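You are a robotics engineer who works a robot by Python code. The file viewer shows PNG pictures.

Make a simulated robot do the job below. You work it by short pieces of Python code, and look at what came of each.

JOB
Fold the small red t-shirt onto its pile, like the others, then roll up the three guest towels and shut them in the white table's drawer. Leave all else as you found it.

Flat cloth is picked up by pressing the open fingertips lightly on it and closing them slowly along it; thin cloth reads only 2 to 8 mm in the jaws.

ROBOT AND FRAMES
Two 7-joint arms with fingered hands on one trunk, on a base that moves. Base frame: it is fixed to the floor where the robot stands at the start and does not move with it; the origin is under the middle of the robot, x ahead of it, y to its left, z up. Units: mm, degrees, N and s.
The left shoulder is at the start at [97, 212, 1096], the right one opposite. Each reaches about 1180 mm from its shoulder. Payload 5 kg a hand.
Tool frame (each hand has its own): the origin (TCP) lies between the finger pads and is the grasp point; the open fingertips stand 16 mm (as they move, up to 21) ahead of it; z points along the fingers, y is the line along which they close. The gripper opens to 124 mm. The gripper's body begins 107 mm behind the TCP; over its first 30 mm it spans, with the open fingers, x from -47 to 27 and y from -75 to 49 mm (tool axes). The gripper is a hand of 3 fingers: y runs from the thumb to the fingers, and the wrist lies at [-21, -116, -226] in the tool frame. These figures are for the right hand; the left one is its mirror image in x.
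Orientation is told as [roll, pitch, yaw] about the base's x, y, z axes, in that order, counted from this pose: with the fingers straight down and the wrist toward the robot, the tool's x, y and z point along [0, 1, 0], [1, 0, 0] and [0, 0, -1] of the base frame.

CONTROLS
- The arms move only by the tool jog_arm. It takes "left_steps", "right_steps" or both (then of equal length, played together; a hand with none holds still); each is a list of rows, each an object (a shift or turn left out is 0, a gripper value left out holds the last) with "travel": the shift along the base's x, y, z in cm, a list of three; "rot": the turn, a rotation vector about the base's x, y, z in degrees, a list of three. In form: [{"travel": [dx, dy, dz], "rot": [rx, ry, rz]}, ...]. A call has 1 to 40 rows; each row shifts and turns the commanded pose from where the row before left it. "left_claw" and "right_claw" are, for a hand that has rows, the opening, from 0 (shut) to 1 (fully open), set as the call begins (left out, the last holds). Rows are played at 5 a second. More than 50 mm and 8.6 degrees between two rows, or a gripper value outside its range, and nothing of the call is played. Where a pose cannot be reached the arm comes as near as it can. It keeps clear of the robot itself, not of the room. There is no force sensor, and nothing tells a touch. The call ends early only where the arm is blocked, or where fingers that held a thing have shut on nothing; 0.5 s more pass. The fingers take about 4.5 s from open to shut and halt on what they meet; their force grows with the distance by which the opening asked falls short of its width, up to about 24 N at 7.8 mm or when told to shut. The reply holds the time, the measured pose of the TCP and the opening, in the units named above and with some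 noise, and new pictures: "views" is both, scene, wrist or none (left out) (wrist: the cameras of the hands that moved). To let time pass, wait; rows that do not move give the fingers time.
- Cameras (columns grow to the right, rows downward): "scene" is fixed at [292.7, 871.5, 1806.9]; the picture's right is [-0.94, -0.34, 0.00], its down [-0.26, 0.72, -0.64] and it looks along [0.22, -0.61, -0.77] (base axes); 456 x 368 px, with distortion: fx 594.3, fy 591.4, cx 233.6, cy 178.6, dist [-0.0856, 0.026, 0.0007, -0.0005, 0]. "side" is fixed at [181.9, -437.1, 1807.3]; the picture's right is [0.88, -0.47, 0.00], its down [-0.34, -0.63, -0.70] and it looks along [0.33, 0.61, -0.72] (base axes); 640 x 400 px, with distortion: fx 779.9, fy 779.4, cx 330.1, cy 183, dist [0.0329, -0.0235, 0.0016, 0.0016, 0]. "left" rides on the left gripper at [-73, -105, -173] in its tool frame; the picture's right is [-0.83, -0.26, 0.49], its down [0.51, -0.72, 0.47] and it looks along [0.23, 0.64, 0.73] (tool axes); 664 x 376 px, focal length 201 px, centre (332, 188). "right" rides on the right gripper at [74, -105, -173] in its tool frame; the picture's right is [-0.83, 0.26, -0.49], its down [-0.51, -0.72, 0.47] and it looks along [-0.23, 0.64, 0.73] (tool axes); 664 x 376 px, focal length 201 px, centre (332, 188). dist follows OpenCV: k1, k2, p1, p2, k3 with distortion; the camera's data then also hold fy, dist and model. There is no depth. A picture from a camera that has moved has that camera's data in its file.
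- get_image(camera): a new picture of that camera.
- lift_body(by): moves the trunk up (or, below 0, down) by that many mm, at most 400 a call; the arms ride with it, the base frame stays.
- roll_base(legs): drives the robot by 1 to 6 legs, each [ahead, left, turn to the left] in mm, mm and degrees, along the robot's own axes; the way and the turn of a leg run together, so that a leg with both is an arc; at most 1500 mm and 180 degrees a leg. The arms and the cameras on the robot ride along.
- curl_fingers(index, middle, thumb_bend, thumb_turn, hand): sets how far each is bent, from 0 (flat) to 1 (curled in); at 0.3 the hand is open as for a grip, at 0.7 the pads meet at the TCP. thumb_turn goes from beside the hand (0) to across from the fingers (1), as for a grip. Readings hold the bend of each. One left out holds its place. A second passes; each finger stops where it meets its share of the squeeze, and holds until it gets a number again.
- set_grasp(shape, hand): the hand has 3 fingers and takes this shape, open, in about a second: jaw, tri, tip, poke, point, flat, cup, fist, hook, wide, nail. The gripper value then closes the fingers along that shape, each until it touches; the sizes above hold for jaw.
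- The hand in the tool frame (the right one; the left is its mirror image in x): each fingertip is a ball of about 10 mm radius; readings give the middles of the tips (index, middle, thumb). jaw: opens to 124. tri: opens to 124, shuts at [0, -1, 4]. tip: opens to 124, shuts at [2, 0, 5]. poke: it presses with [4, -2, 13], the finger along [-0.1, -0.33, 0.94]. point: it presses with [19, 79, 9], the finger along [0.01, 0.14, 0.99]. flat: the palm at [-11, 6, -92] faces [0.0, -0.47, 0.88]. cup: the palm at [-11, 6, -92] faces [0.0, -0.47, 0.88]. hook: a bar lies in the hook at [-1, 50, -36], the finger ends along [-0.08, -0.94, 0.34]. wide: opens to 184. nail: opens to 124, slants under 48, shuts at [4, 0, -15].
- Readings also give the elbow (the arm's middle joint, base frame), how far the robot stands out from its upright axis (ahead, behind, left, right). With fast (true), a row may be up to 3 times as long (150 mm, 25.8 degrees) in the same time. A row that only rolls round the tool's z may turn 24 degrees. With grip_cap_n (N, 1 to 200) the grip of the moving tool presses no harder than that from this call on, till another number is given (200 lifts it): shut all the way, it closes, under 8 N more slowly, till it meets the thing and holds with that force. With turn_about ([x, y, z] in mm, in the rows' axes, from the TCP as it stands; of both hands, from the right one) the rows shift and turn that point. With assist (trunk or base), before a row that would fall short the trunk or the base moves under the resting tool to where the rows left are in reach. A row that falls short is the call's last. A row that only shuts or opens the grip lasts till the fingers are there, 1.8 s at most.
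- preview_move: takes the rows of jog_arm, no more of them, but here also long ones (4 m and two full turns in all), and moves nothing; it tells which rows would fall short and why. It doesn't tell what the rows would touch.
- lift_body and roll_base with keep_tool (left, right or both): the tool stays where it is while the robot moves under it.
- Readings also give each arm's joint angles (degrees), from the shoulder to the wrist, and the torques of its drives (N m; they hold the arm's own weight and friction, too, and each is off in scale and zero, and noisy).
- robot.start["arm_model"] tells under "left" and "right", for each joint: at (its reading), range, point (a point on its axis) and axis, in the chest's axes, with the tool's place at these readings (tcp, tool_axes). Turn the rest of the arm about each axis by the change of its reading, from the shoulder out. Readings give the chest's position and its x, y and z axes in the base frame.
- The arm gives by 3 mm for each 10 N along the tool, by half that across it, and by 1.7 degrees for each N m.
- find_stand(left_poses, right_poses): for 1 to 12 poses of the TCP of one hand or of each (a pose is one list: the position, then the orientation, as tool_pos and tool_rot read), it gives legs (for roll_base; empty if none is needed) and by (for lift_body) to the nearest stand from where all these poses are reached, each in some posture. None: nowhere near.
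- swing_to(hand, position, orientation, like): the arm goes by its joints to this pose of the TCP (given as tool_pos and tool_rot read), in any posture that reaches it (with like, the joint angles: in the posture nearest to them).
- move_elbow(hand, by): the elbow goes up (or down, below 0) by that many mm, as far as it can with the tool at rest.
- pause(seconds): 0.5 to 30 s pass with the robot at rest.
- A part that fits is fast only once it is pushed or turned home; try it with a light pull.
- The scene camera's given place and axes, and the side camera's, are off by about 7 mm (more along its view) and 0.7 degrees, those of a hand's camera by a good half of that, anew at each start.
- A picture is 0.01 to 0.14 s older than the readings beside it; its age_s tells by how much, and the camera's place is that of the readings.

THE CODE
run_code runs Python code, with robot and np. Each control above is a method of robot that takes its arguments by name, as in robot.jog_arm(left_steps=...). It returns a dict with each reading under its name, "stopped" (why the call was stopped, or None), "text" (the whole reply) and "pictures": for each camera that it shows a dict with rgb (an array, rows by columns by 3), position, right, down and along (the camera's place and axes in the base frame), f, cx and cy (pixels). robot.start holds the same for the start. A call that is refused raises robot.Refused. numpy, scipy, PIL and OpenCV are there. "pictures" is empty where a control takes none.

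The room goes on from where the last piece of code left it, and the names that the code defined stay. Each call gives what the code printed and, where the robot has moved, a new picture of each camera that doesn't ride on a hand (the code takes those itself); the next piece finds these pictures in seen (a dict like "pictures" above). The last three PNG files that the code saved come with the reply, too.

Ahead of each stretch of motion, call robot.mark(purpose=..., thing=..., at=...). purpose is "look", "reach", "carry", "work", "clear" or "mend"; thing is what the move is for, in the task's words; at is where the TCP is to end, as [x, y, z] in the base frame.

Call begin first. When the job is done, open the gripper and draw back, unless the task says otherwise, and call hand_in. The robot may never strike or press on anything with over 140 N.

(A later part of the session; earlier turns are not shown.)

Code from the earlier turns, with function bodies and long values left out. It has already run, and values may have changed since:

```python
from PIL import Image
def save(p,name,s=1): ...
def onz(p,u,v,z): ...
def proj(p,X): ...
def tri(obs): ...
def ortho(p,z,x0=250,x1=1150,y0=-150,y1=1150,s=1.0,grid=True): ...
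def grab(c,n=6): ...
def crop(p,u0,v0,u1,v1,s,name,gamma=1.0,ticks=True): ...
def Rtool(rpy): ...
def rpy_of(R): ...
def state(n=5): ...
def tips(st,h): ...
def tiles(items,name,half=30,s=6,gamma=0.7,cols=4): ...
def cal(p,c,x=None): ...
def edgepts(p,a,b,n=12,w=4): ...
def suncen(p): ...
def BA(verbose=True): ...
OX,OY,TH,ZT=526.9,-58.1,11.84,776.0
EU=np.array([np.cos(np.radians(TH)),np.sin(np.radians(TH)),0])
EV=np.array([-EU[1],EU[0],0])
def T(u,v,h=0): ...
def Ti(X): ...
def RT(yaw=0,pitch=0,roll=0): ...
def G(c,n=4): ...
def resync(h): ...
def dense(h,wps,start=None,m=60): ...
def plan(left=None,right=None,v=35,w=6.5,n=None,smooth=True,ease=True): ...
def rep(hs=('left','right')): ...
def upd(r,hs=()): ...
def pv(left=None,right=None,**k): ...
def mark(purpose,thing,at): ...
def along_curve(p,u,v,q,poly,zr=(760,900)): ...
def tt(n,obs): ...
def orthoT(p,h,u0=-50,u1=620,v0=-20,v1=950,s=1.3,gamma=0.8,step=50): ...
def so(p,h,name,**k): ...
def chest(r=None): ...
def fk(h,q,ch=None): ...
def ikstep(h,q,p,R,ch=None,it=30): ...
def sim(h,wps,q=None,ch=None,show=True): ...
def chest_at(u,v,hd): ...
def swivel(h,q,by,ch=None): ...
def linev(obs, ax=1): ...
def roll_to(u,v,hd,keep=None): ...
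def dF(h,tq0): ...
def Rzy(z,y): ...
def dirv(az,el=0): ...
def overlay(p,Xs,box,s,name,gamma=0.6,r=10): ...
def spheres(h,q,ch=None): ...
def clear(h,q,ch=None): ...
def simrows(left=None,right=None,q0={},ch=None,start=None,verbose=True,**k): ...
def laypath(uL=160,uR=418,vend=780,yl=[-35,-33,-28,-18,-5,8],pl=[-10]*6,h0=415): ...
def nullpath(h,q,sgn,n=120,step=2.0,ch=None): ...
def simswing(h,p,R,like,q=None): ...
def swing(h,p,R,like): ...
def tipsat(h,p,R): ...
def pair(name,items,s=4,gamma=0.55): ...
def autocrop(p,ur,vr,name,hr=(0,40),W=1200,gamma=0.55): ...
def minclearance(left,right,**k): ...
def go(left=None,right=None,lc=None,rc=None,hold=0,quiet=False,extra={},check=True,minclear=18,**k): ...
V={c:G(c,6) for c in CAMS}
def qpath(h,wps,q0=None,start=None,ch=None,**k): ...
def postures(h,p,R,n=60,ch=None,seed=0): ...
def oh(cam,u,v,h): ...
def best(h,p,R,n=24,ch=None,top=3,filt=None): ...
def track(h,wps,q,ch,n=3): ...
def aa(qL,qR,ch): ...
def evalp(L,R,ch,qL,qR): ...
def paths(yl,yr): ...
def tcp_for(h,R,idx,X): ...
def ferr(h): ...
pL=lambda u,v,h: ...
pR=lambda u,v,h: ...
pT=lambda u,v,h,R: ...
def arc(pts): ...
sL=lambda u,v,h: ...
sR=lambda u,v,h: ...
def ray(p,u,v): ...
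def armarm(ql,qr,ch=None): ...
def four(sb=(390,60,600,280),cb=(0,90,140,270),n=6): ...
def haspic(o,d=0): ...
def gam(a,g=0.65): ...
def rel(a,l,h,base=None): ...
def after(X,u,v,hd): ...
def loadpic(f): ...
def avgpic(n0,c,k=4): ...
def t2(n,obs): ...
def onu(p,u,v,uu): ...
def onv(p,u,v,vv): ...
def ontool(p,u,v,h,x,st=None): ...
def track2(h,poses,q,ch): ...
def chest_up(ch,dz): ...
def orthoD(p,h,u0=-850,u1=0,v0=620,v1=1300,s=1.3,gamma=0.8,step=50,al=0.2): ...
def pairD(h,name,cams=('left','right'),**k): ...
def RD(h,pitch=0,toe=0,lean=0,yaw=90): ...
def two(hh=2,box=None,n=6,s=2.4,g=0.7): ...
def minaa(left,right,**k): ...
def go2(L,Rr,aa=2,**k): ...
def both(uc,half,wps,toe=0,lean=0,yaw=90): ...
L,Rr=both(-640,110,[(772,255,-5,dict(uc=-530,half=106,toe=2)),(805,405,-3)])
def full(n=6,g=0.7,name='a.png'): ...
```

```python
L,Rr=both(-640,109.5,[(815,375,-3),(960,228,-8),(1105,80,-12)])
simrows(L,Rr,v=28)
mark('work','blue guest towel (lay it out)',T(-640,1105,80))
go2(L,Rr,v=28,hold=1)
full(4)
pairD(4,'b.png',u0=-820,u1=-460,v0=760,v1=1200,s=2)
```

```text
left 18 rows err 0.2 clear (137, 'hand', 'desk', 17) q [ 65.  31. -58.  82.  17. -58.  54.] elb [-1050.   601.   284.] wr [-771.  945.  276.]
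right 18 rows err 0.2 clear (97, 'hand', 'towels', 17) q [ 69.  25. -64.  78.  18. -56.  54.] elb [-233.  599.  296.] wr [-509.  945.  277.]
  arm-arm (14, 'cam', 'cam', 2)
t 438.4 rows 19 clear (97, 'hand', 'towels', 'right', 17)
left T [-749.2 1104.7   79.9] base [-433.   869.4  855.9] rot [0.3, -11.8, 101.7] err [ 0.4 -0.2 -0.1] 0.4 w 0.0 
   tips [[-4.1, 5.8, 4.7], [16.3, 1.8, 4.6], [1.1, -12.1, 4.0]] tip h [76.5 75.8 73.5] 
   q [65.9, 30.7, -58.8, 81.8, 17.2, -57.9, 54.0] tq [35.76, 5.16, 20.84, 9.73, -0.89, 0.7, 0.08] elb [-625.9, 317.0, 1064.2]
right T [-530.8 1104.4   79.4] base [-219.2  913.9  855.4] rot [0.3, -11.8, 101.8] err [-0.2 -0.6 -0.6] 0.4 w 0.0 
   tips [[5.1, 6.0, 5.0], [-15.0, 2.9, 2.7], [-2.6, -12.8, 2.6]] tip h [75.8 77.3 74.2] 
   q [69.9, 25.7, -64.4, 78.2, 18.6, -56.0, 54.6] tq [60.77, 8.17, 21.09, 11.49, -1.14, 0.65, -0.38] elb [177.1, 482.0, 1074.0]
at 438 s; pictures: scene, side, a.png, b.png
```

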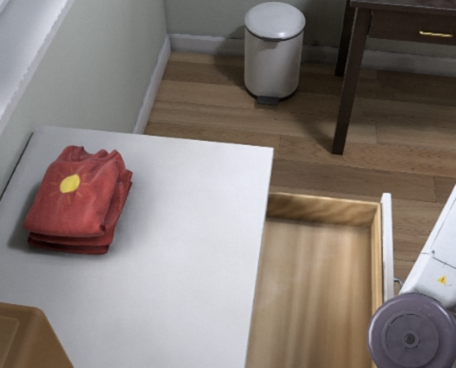

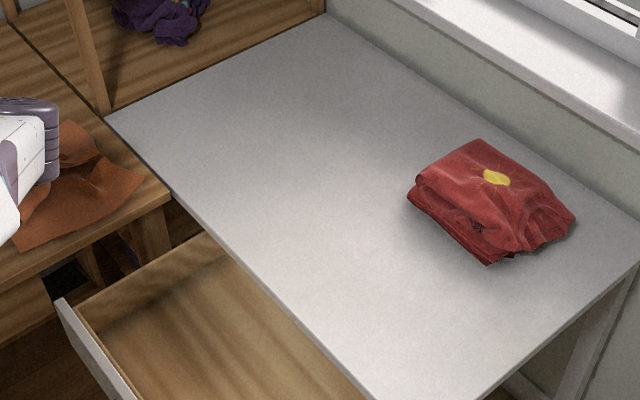

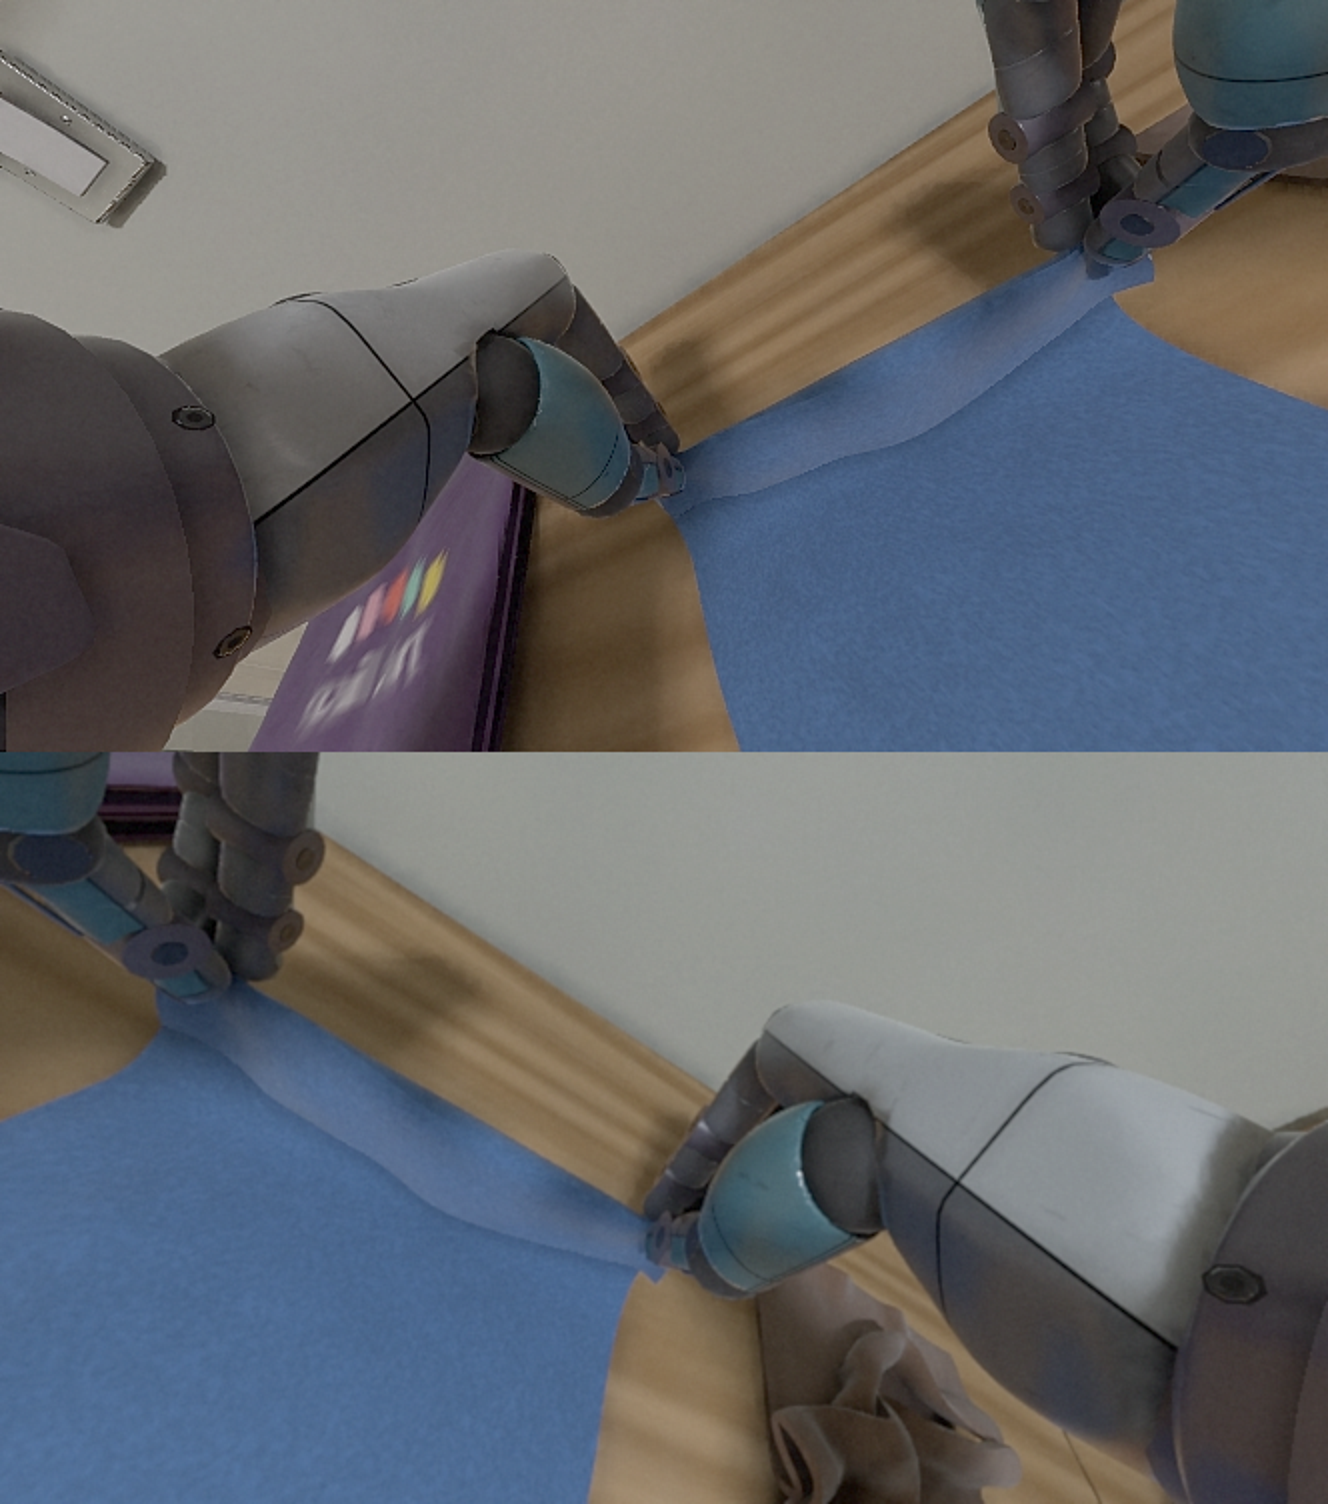

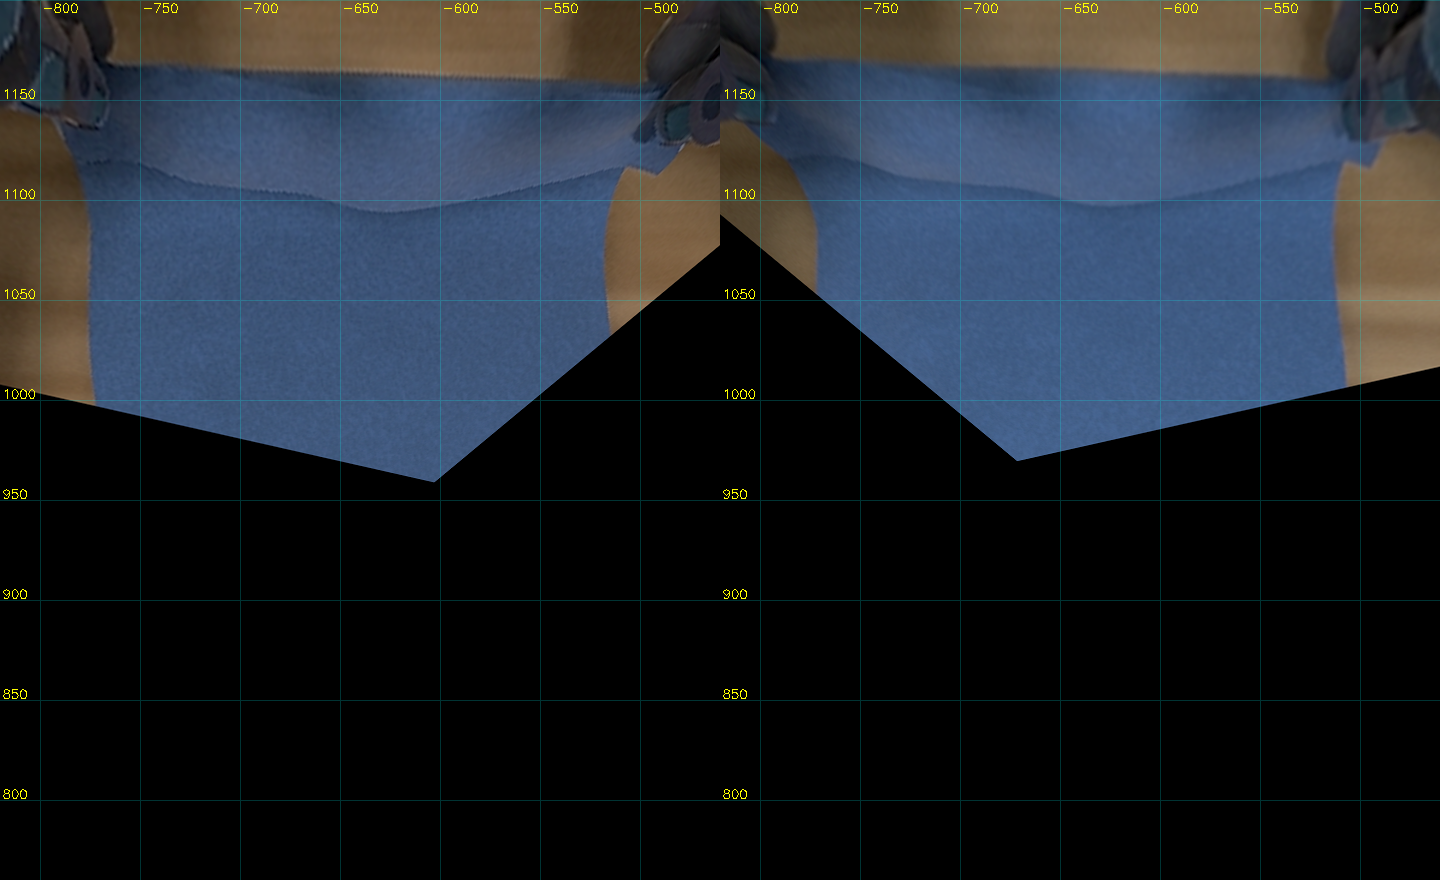

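```python
L,Rr=both(-640,109.5,[(1094,58,-20),(1066,50,-28),(1044,38,-30)])
simrows(L,Rr,v=10,w=3)
mark('work','blue guest towel (start the roll)',T(-640,1044,38))
go2(L,Rr,v=10,w=3,hold=1)
two(15,(-820,-460,940,1180),s=2.1)
```

```text
left 10 rows err 0.1 clear (95, 'hand', 'desk', 9) q [ 51.  34. -56.  92. -16. -50.  74.] elb [-1080.   516.   222.] wr [-771.  831.  175.]
right 10 rows err 0.1 clear (55, 'hand', 'towels', 9) q [ 55.  30. -62.  89. -16. -50.  74.] elb [-203.  515.  227.] wr [-509.  831.  176.]
  arm-arm (15, 'cam', 'cam', 0)
t 441.1 rows 11 clear (55, 'hand', 'towels', 'right', 9)
left T [-748.9 1044.1   37.4] base [-420.3  810.1  813.4] rot [0.2, -29.9, 101.7] err [ 0.6  0.2 -0.6] 0.2 w 0.0 
   tips [[-4.1, 5.8, 4.7], [16.3, 1.8, 4.6], [0.6, -11.5, 3.6]] tip h [36.2 34.4 28.5] 
   q [51.2, 34.1, -57.0, 92.3, -16.0, -50.7, 74.0] tq [29.52, 6.95, 19.89, 12.69, -0.83, 0.21, 0.06] elb [-637.1, 228.2, 1000.1]
right T [-530.3 1043.8   37.3] base [-206.3  854.7  813.3] rot [0.1, -29.5, 102.1] err [ 0.2 -0.1 -0.7] 0.6 w 0.0 
   tips [[5.6, 4.1, 5.3], [-15.0, 2.9, 2.7], [-3.2, -12.0, 4.5]] tip h [34.7 36.4 27.5] 
   q [55.6, 29.9, -62.5, 89.4, -14.7, -49.7, 74.0] tq [51.17, 9.71, 19.28, 14.97, -1.16, 0.1, -0.35] elb [224.2, 404.9, 1005.0]
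at 441 s; pictures: scene, side, a.png, b.png
```

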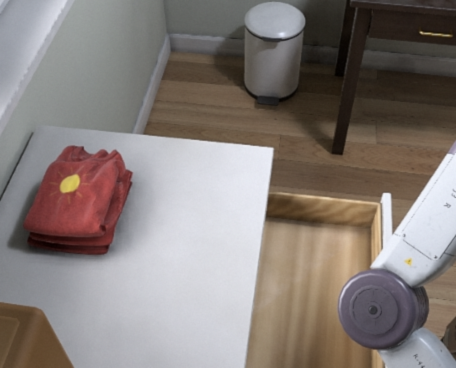

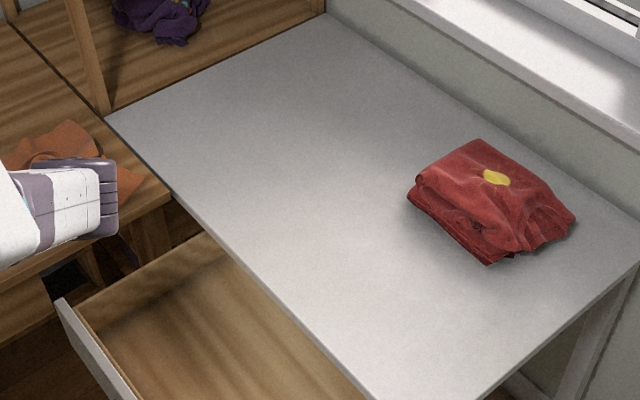

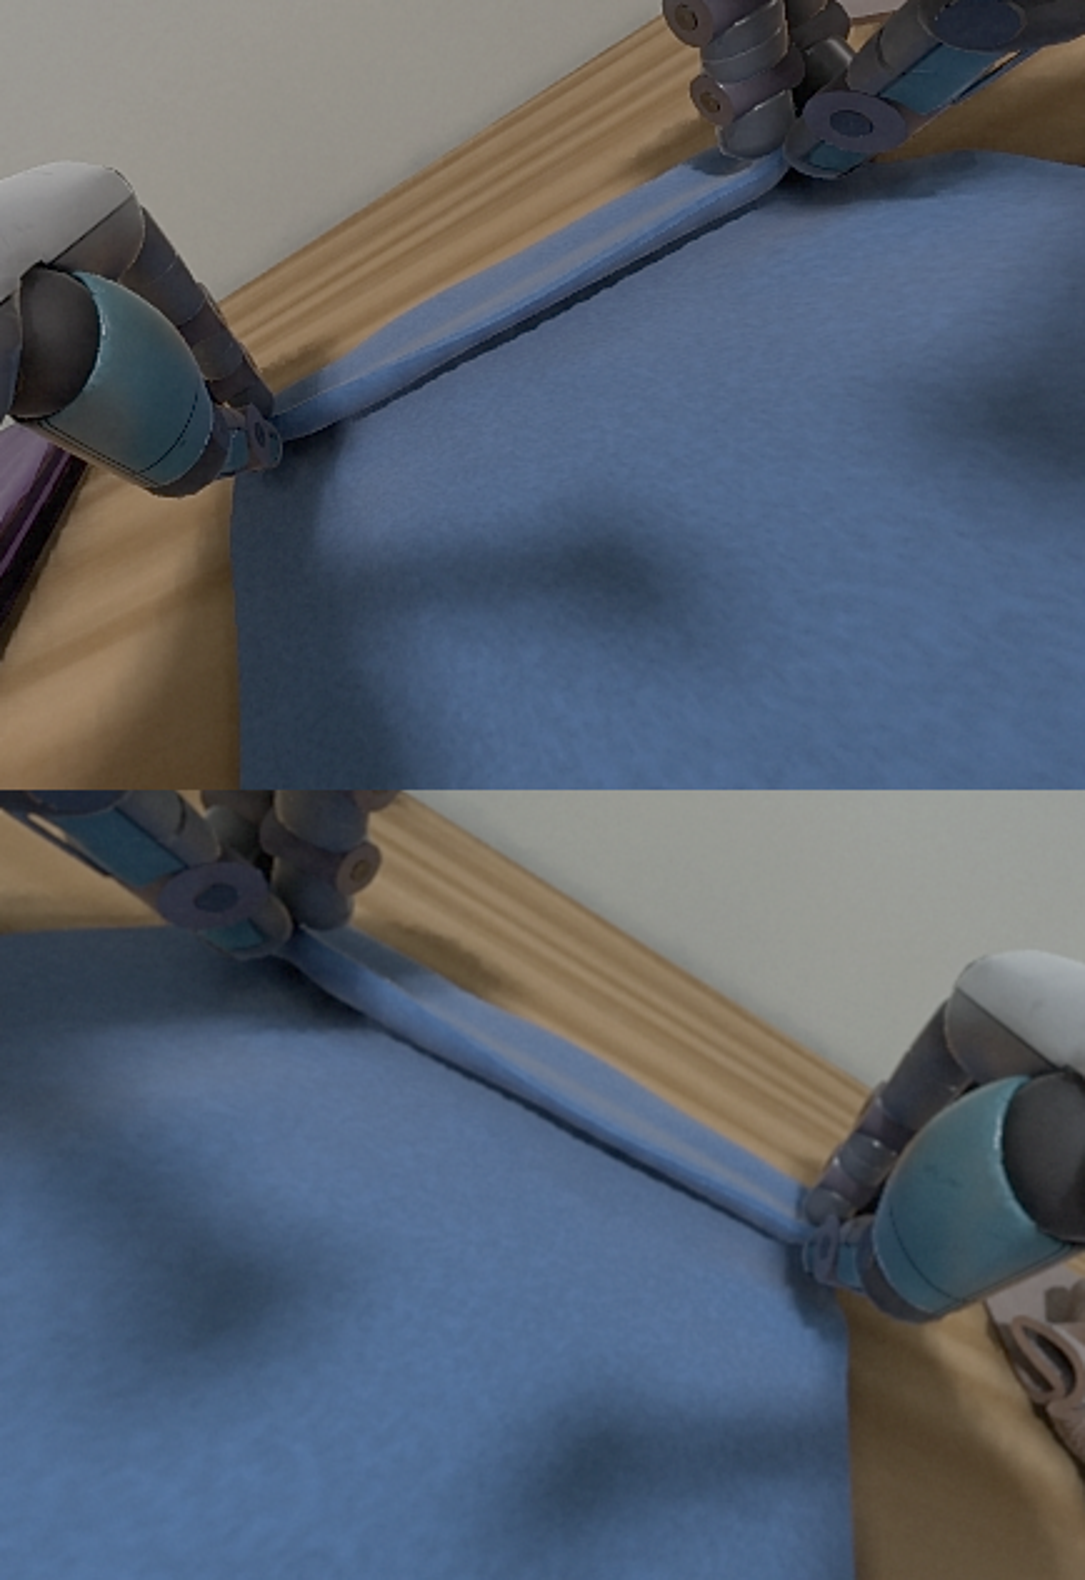

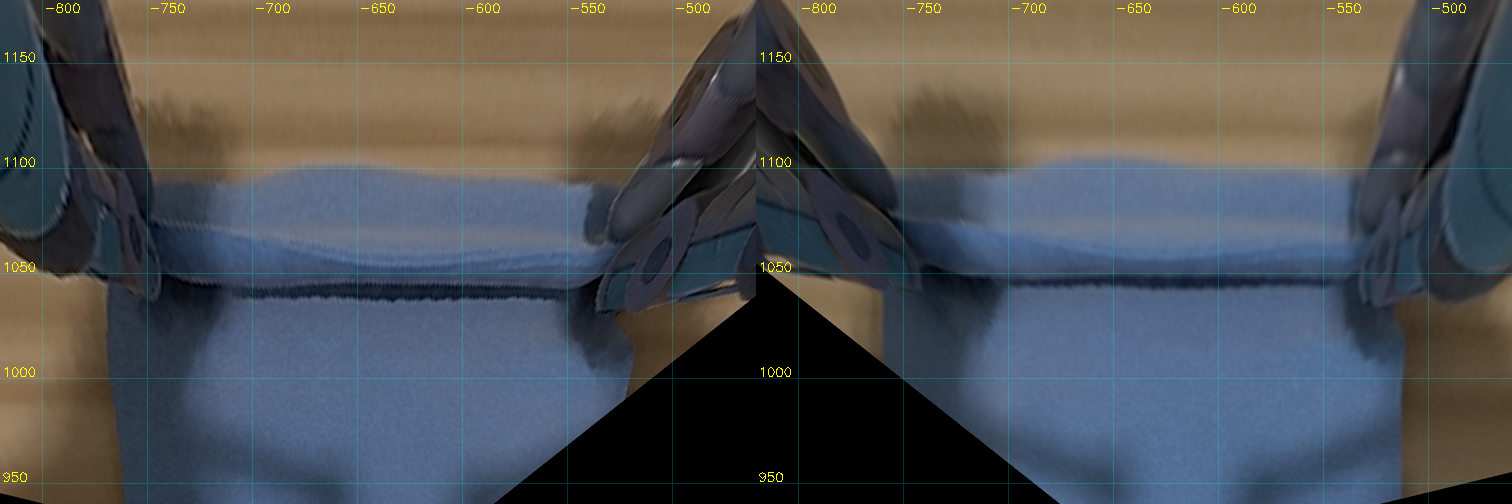

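```python
L,Rr=both(-640,109.5,[(1042,45,-28)])
go2(L,Rr,lc=0.38,rc=0.38,n=5,ease=False,quiet=True)
L,Rr=both(-640,82,[(1044,66,-22,dict(half=104,toe=2,lean=1)),(1084,72,3)],toe=8,lean=3)
simrows(L,Rr,v=16,w=5)
mark('work','blue guest towel (roll it)',T(-640,1084,22))
go2(L,Rr,v=16,w=5,hold=1)
two(15,(-820,-460,940,1180),s=2.1)
```

```text
left 9 rows err 0.0 clear (109, 'hand', 'desk', 0) q [ 72.  29. -62.  76.  41. -61.  39.] elb [-1037.   633.   320.] wr [-769.  986.  302.]
right 9 rows err 0.0 clear (69, 'hand', 'towels', 0) q [ 76.  23. -68.  71.  42. -59.  39.] elb [-249.  629.  331.] wr [-511.  986.  302.]
  arm-arm (8, 'cam', 'cam', 8)
t 444.9 rows 10 clear (69, 'hand', 'towels', 'right', 0)
left T [-721.5 1083.8   72. ] base [-401.6  854.6  848. ] rot [-3.2, 2.9, 93.7] err [ 0.6 -0.1  0. ] 0.3 w 45.3 
   tips [[-9.0, 33.0, 4.6], [15.5, 32.8, 5.6], [0.6, -34.4, 4.2]] tip h [66.2 63.9 69.5] 
   q [71.5, 29.0, -61.7, 75.5, 40.5, -60.8, 38.6] tq [37.87, 3.44, 20.54, 10.29, -0.22, 1.24, 0.15] elb [-616.9, 347.9, 1093.0]
right T [-557.8 1083.8   71.6] base [-241.4  888.2  847.6] rot [3.2, 3.1, 109.6] err [ 0.2 -0.1 -0.4] 0.3 w 47.7 
   tips [[8.2, 34.5, 4.5], [-15.2, 32.6, 5.5], [-0.4, -35.4, 2.9]] tip h [65.7 63.5 70.6] 
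   q [75.2, 23.3, -66.9, 71.4, 42.0, -59.2, 38.6] tq [63.14, 5.47, 19.84, 12.02, -0.48, 1.1, -0.2] elb [153.0, 506.2, 1104.0]
at 445 s; pictures: scene, side, a.png, b.png
```

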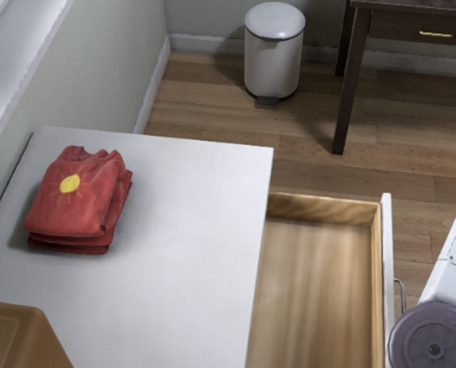

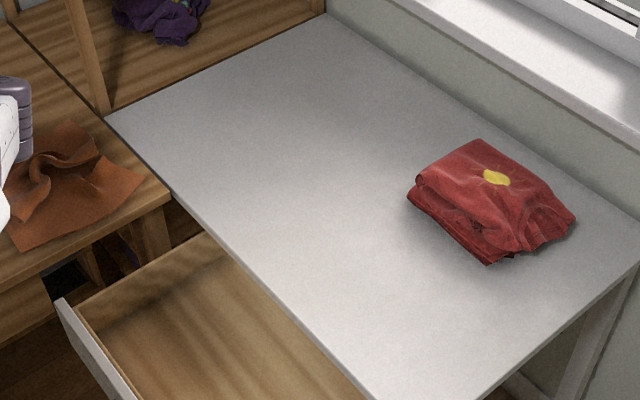

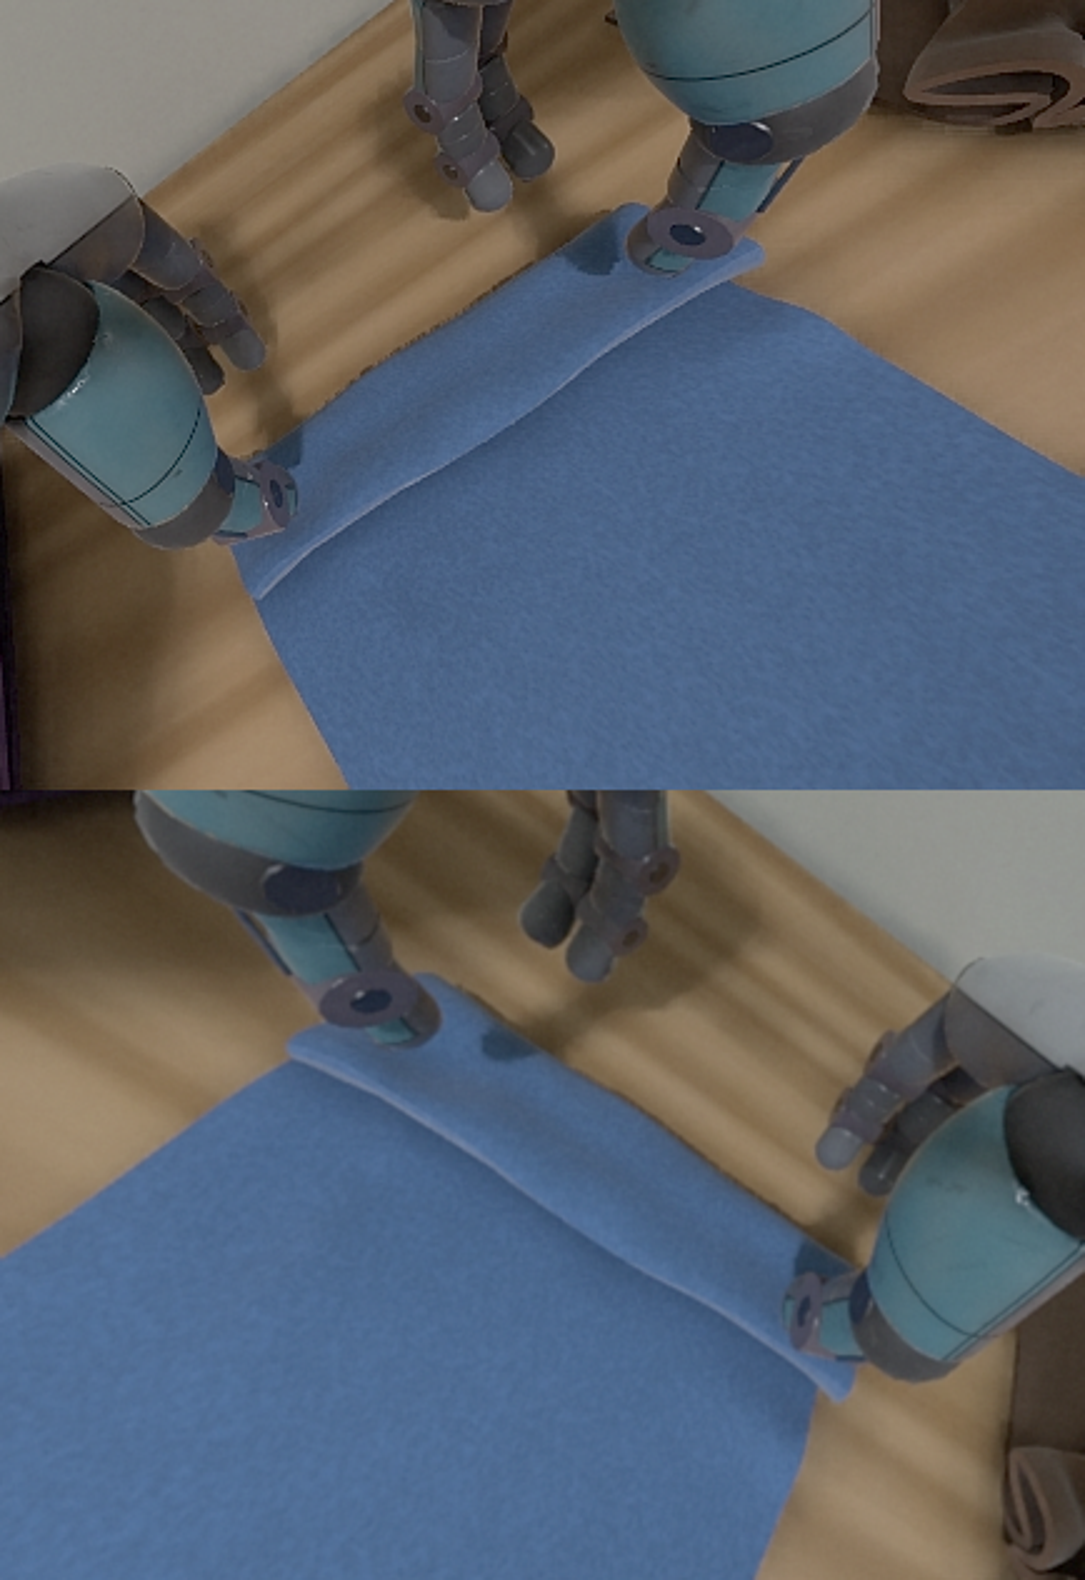

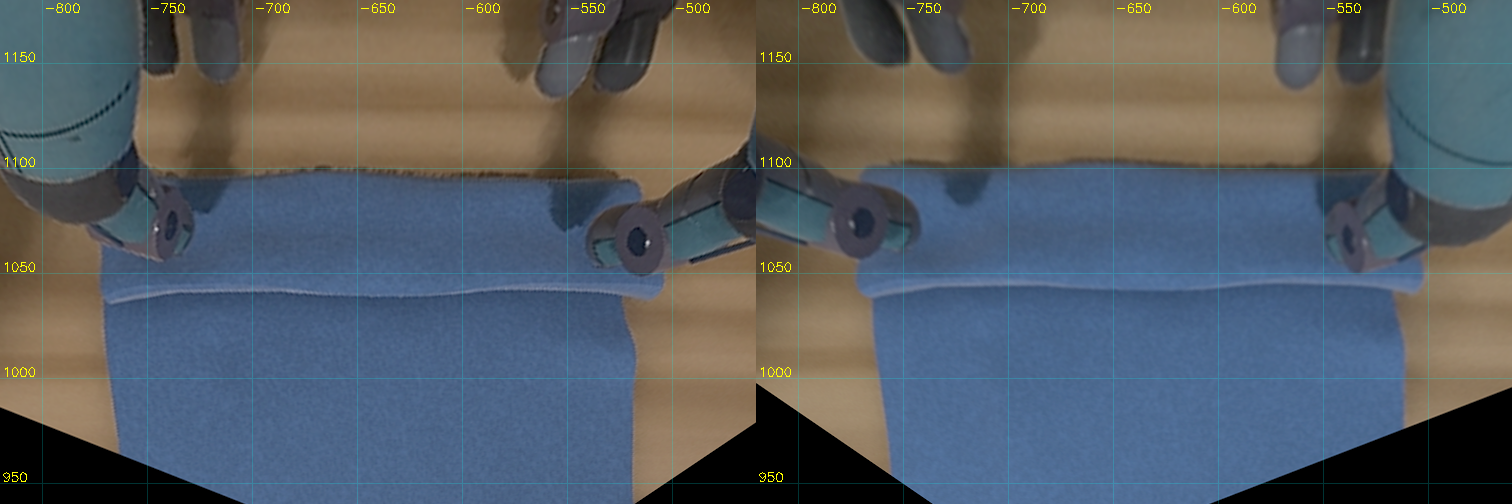

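```python
L,Rr=both(-638,82,[(1085,42,6),(1085,22.5,6)],toe=8,lean=3)
L=[(p+T(0,-3,0)-T(0,0,0),R) for p,R in L]
go2(L,Rr,lc=0.27,rc=0.27,v=14,hold=1)
two(15,(-820,-460,940,1180),s=2.1)
```

```text
t 446.8 rows 7 clear (32, 'hand', 'towels', 'right', 5)
left T [-719.5 1082.1   22.7] base [-399.3  853.4  798.7] rot [-3.2, 6.0, 93.8] err [0.5 0.2 0.2] 0.2 w 32.5 
   tips [[-9.1, 25.8, 5.0], [16.1, 26.2, 4.9], [-0.2, -27.0, 4.7]] tip h [15.5 14.2 20.9] 
   q [70.7, 26.5, -63.1, 69.4, 41.9, -58.6, 36.6] tq [37.58, 3.35, 18.29, 9.53, -0.12, 0.62, 0.02] elb [-598.1, 353.9, 1082.0]
right T [-555.8 1085.8   24.5] base [-239.9  890.6  800.5] rot [3.2, 6.3, 109.8] err [-0.   0.9  2. ] 0.4 w 33.8 
   tips [[8.3, 26.6, 5.0], [-15.0, 27.7, 5.6], [0.5, -30.0, 4.6]] tip h [17.1 15.1 23.3] 
   q [74.4, 20.5, -68.0, 64.2, 44.4, -56.9, 34.9] tq [58.98, 5.03, 15.95, 10.1, -0.09, 0.26, -0.41] elb [131.2, 505.1, 1095.1]
at 447 s; pictures: scene, side, a.png, b.png
```

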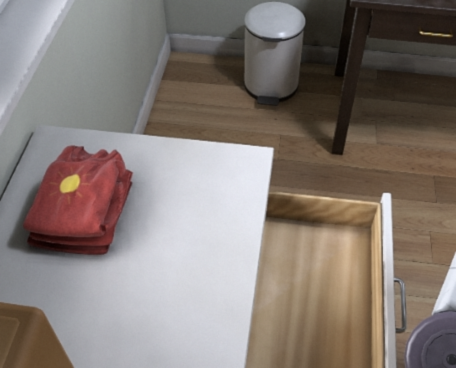

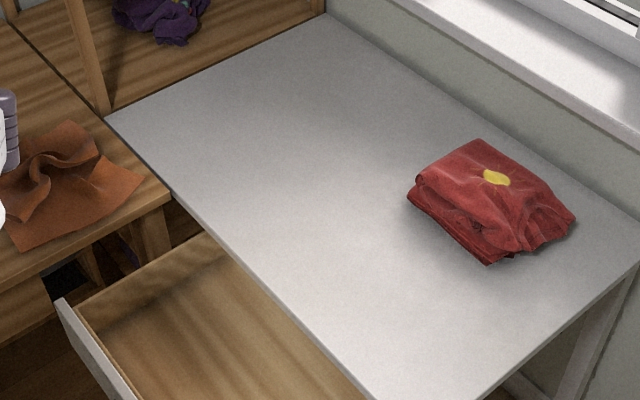

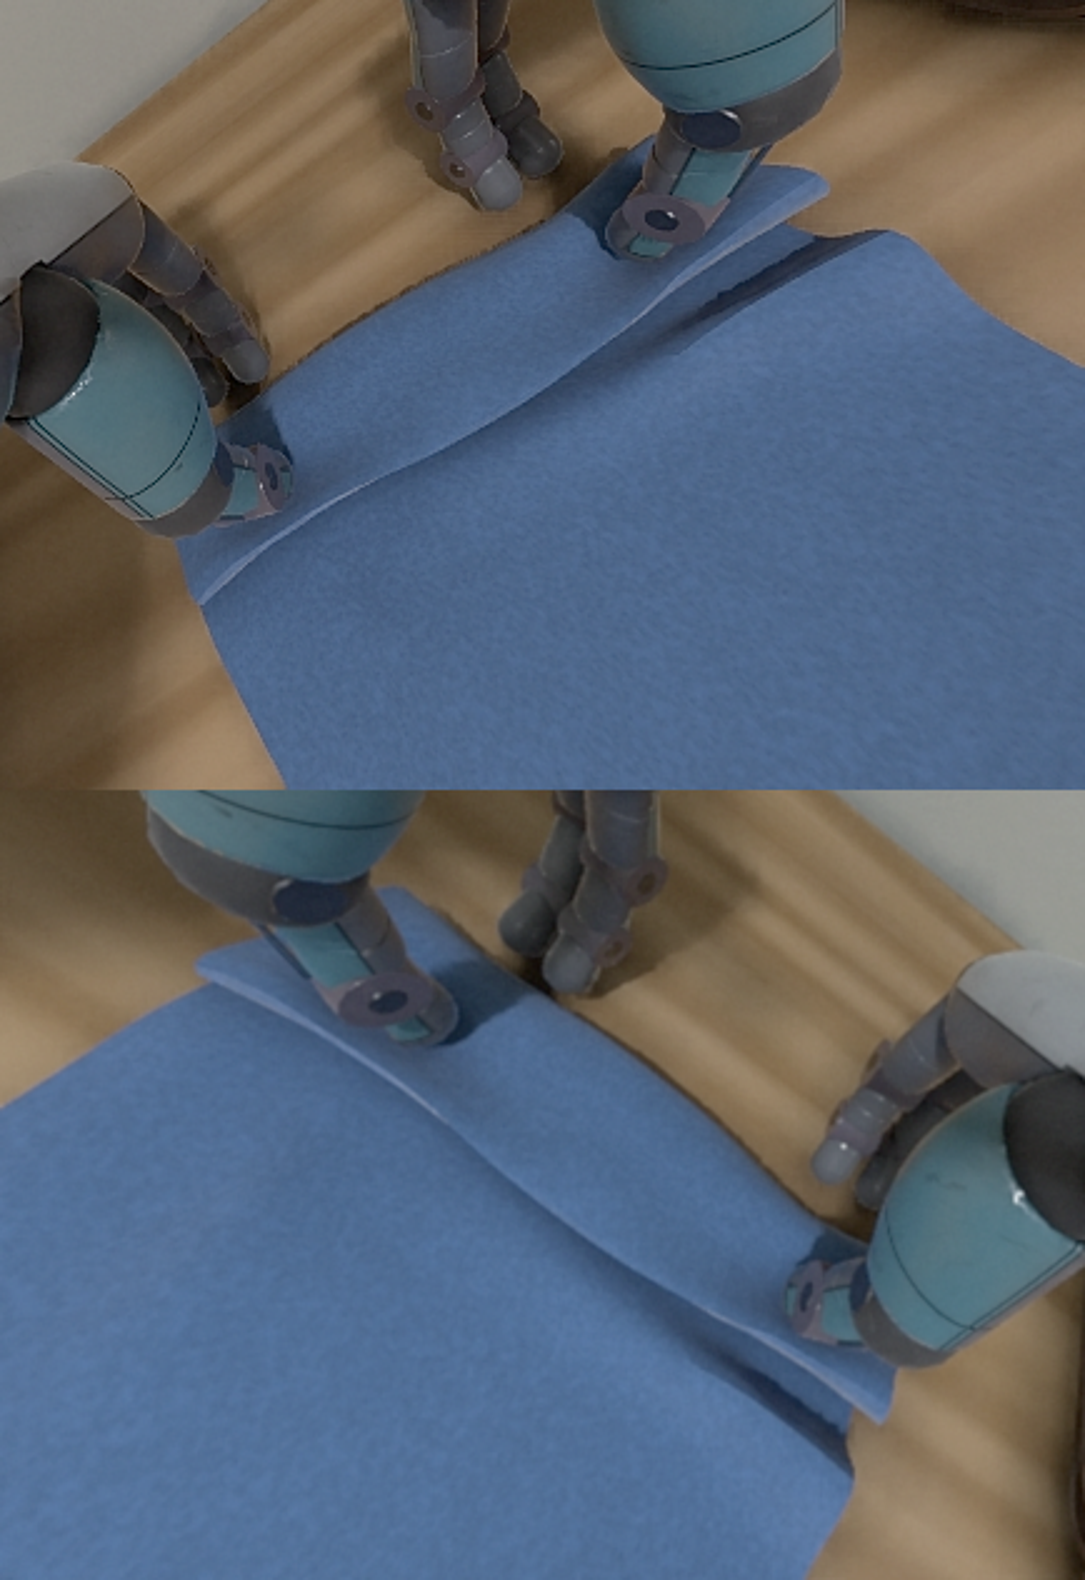

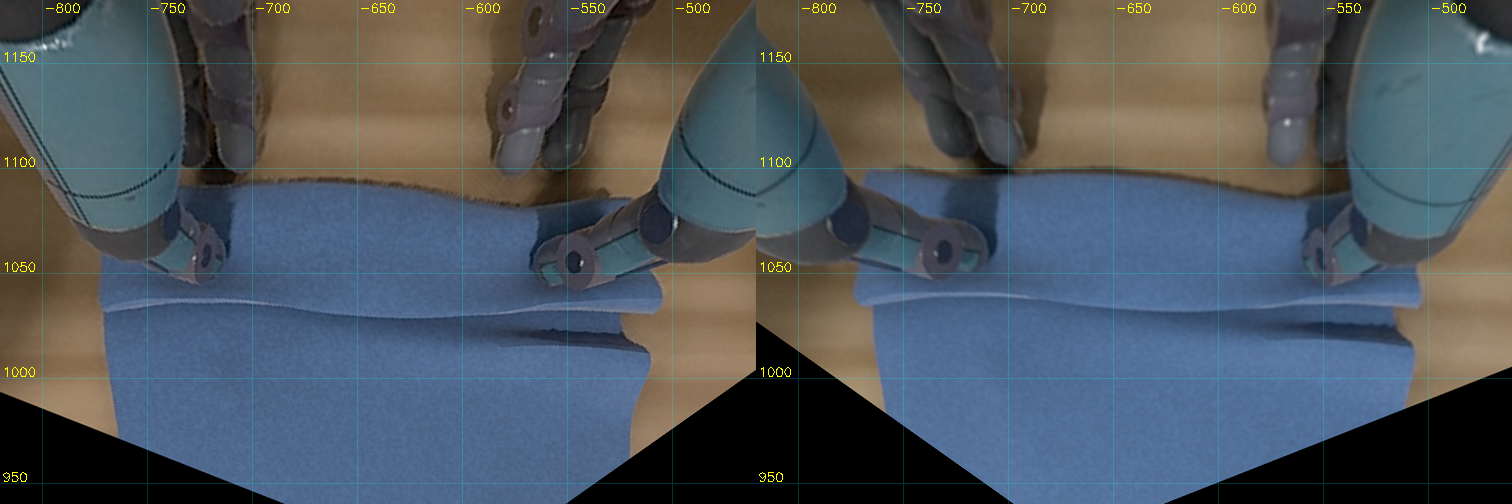

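```python
def off(wp,du=0,dv=0,dh=0): return [(p+du*EU+dv*EV+np.array([0,0,dh]),R) for p,R in wp]
L,Rr=both(-638,82,[(1085,22,5),(1085,23.5,1)],toe=8,lean=3)
go2(off(L,dv=-3,dh=-2),Rr,lc=0,rc=0,n=7,ease=False)
two(20,(-820,-460,940,1180),s=2.1)
```

```text
t 449.1 rows 7 clear (32, 'hand', 'towels', 'right', 0)
left T [-718.4 1081.3   24.3] base [-398.1  852.8  800.3] rot [-2.9, 1.0, 93.9] err [ 1.7 -0.4  2.8] 0.1 w 0.0 
   tips [[-7.7, 3.4, 5.8], [15.8, 2.0, 2.7], [-0.2, -15.9, 2.6]] tip h [18.8 20.8 22. ] 
   q [68.8, 28.0, -62.9, 73.2, 36.5, -55.5, 40.4] tq [35.21, 5.73, 18.26, 5.84, -0.56, -0.03, -0.12] elb [-608.1, 339.9, 1073.1]
right T [-556.9 1084.6   26.6] base [-240.7  889.2  802.6] rot [3.4, 1.2, 109.9] err [-0.8 -0.5  3.1] 0.5 w 3.1 
   tips [[5.9, 0.5, 3.9], [-15.1, 1.2, 3.0], [0.0, -20.3, 2.6]] tip h [23.  22.7 24.4] 
   q [72.6, 22.5, -67.7, 68.5, 39.4, -53.5, 38.8] tq [57.95, 7.92, 16.96, 8.55, -0.87, 0.37, -0.45] elb [149.0, 495.9, 1085.0]
at 450 s; pictures: scene, side, a.png, b.png
```

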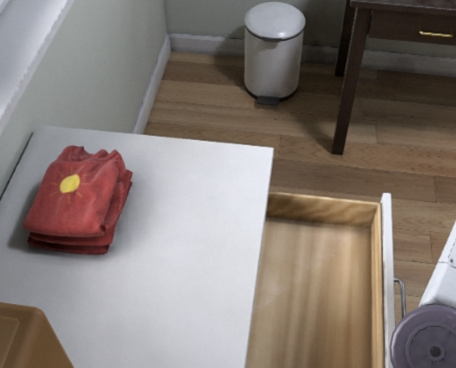

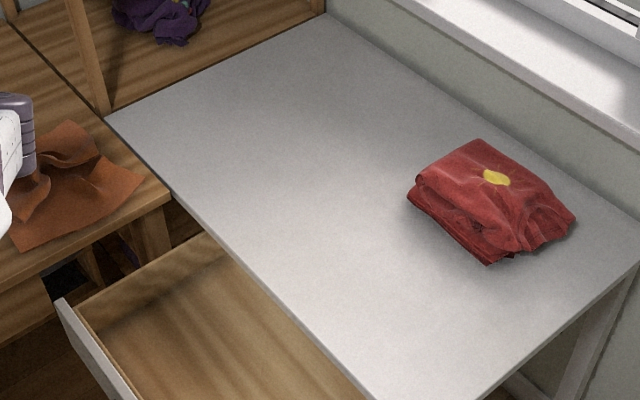

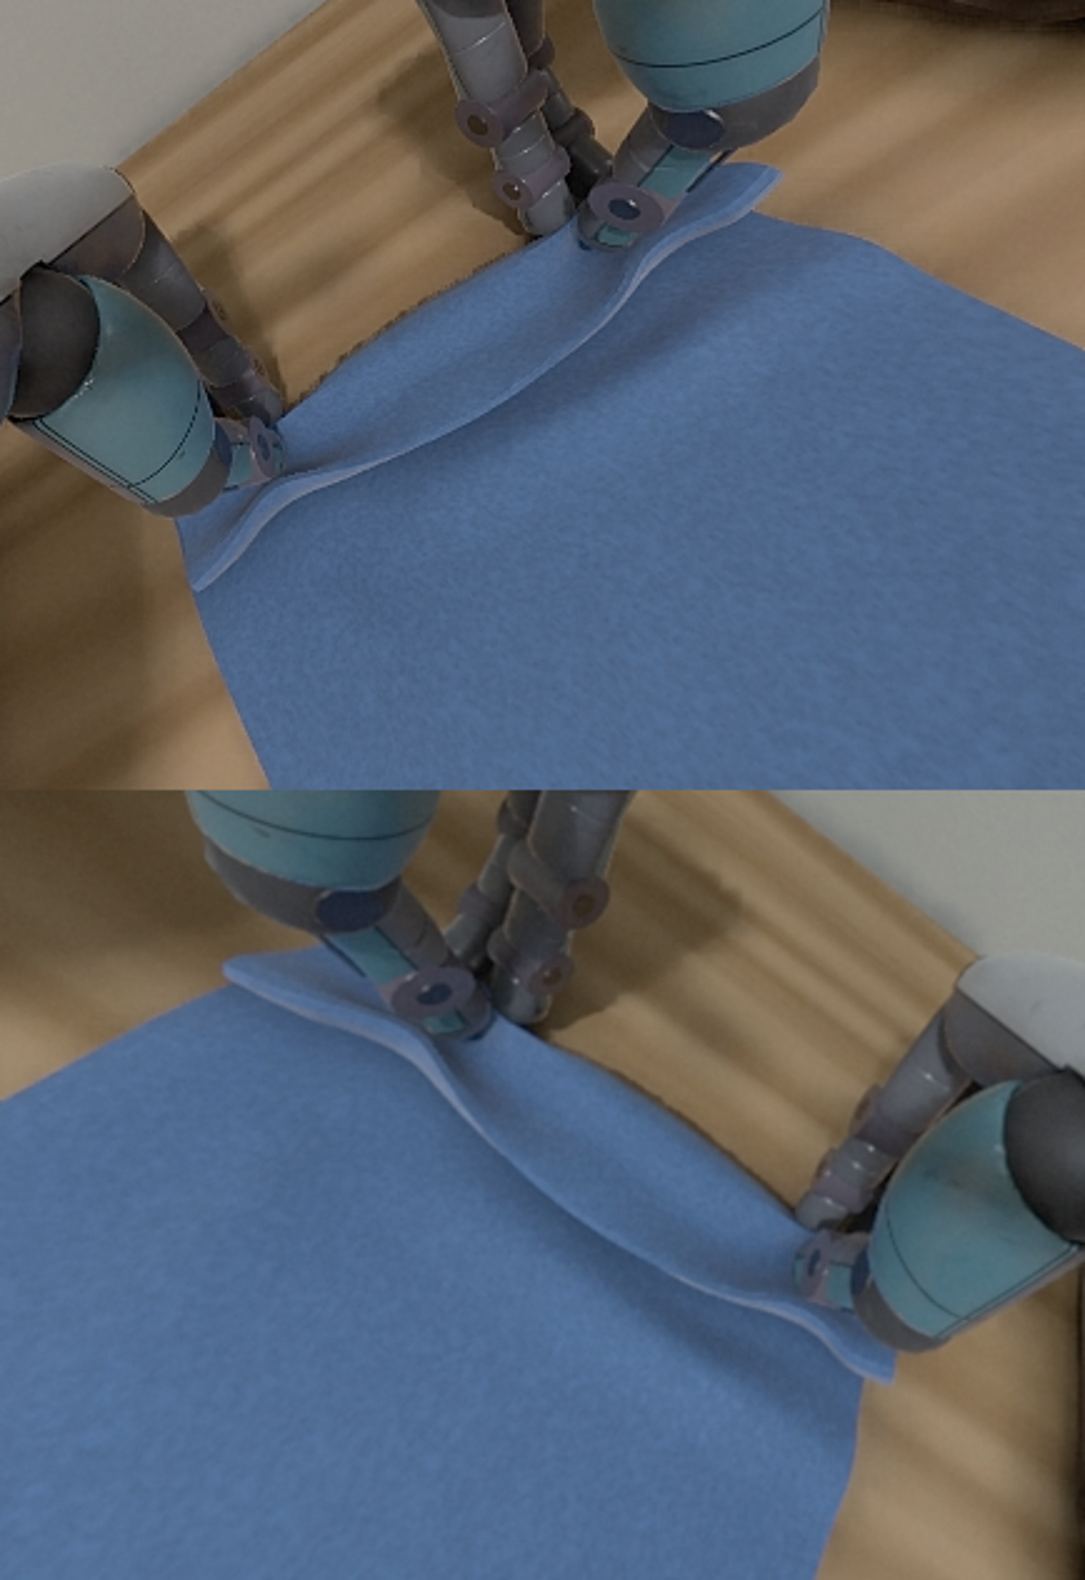

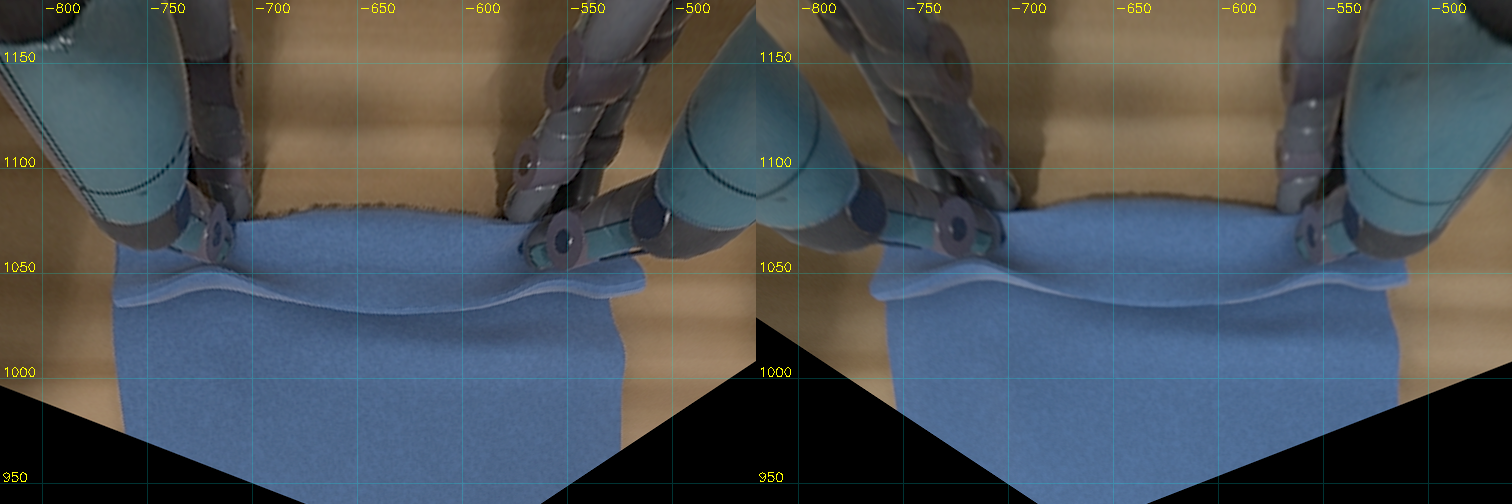

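```python
def LR(uc,half,wps,dvl=-3,dhl=-1,**k):
    L,Rr=both(uc,half,wps,**k);return off(L,dv=dvl,dh=dhl),Rr
L,Rr=LR(-638,83,[(1080,44,-4),(1048,58,-15)],toe=7,lean=3)
go2(L,Rr,v=12,w=4)
two(20,(-820,-460,940,1180),s=2.1)
```

```text
t 451.6 rows 7 clear (41, 'hand', 'towels', 'right', 0)
left T [-720.3 1045.1   57. ] base [-392.5  817.   833. ] rot [-3.2, -14.8, 95.1] err [0.7 0.3 0. ] 0.3 w 0.0 
   tips [[-7.8, 3.7, 4.4], [16.8, 0.6, 3.5], [-0.2, -15.3, 3.4]] tip h [54.1 52.9 49.8] 
   q [60.5, 35.0, -60.2, 90.8, 14.9, -51.4, 56.5] tq [33.46, 6.27, 21.22, 10.18, -0.65, 0.59, 0.04] elb [-650.1, 273.9, 1045.9]
right T [-554.4 1048.2   57.8] base [-230.8  854.   833.8] rot [3.2, -14.9, 108.7] err [ 0.5  0.3 -0.2] 0.2 w 0.0 
   tips [[7.6, 3.1, 5.5], [-15.7, -1.5, 3.0], [2.0, -17.7, 2.8]] tip h [53.7 53.7 50.7] 
   q [64.7, 30.3, -65.3, 87.3, 16.2, -49.7, 55.9] tq [55.83, 9.65, 20.67, 12.01, -0.96, 0.73, -0.37] elb [218.0, 450.9, 1053.0]
at 452 s; pictures: scene, side, a.png, b.png
```

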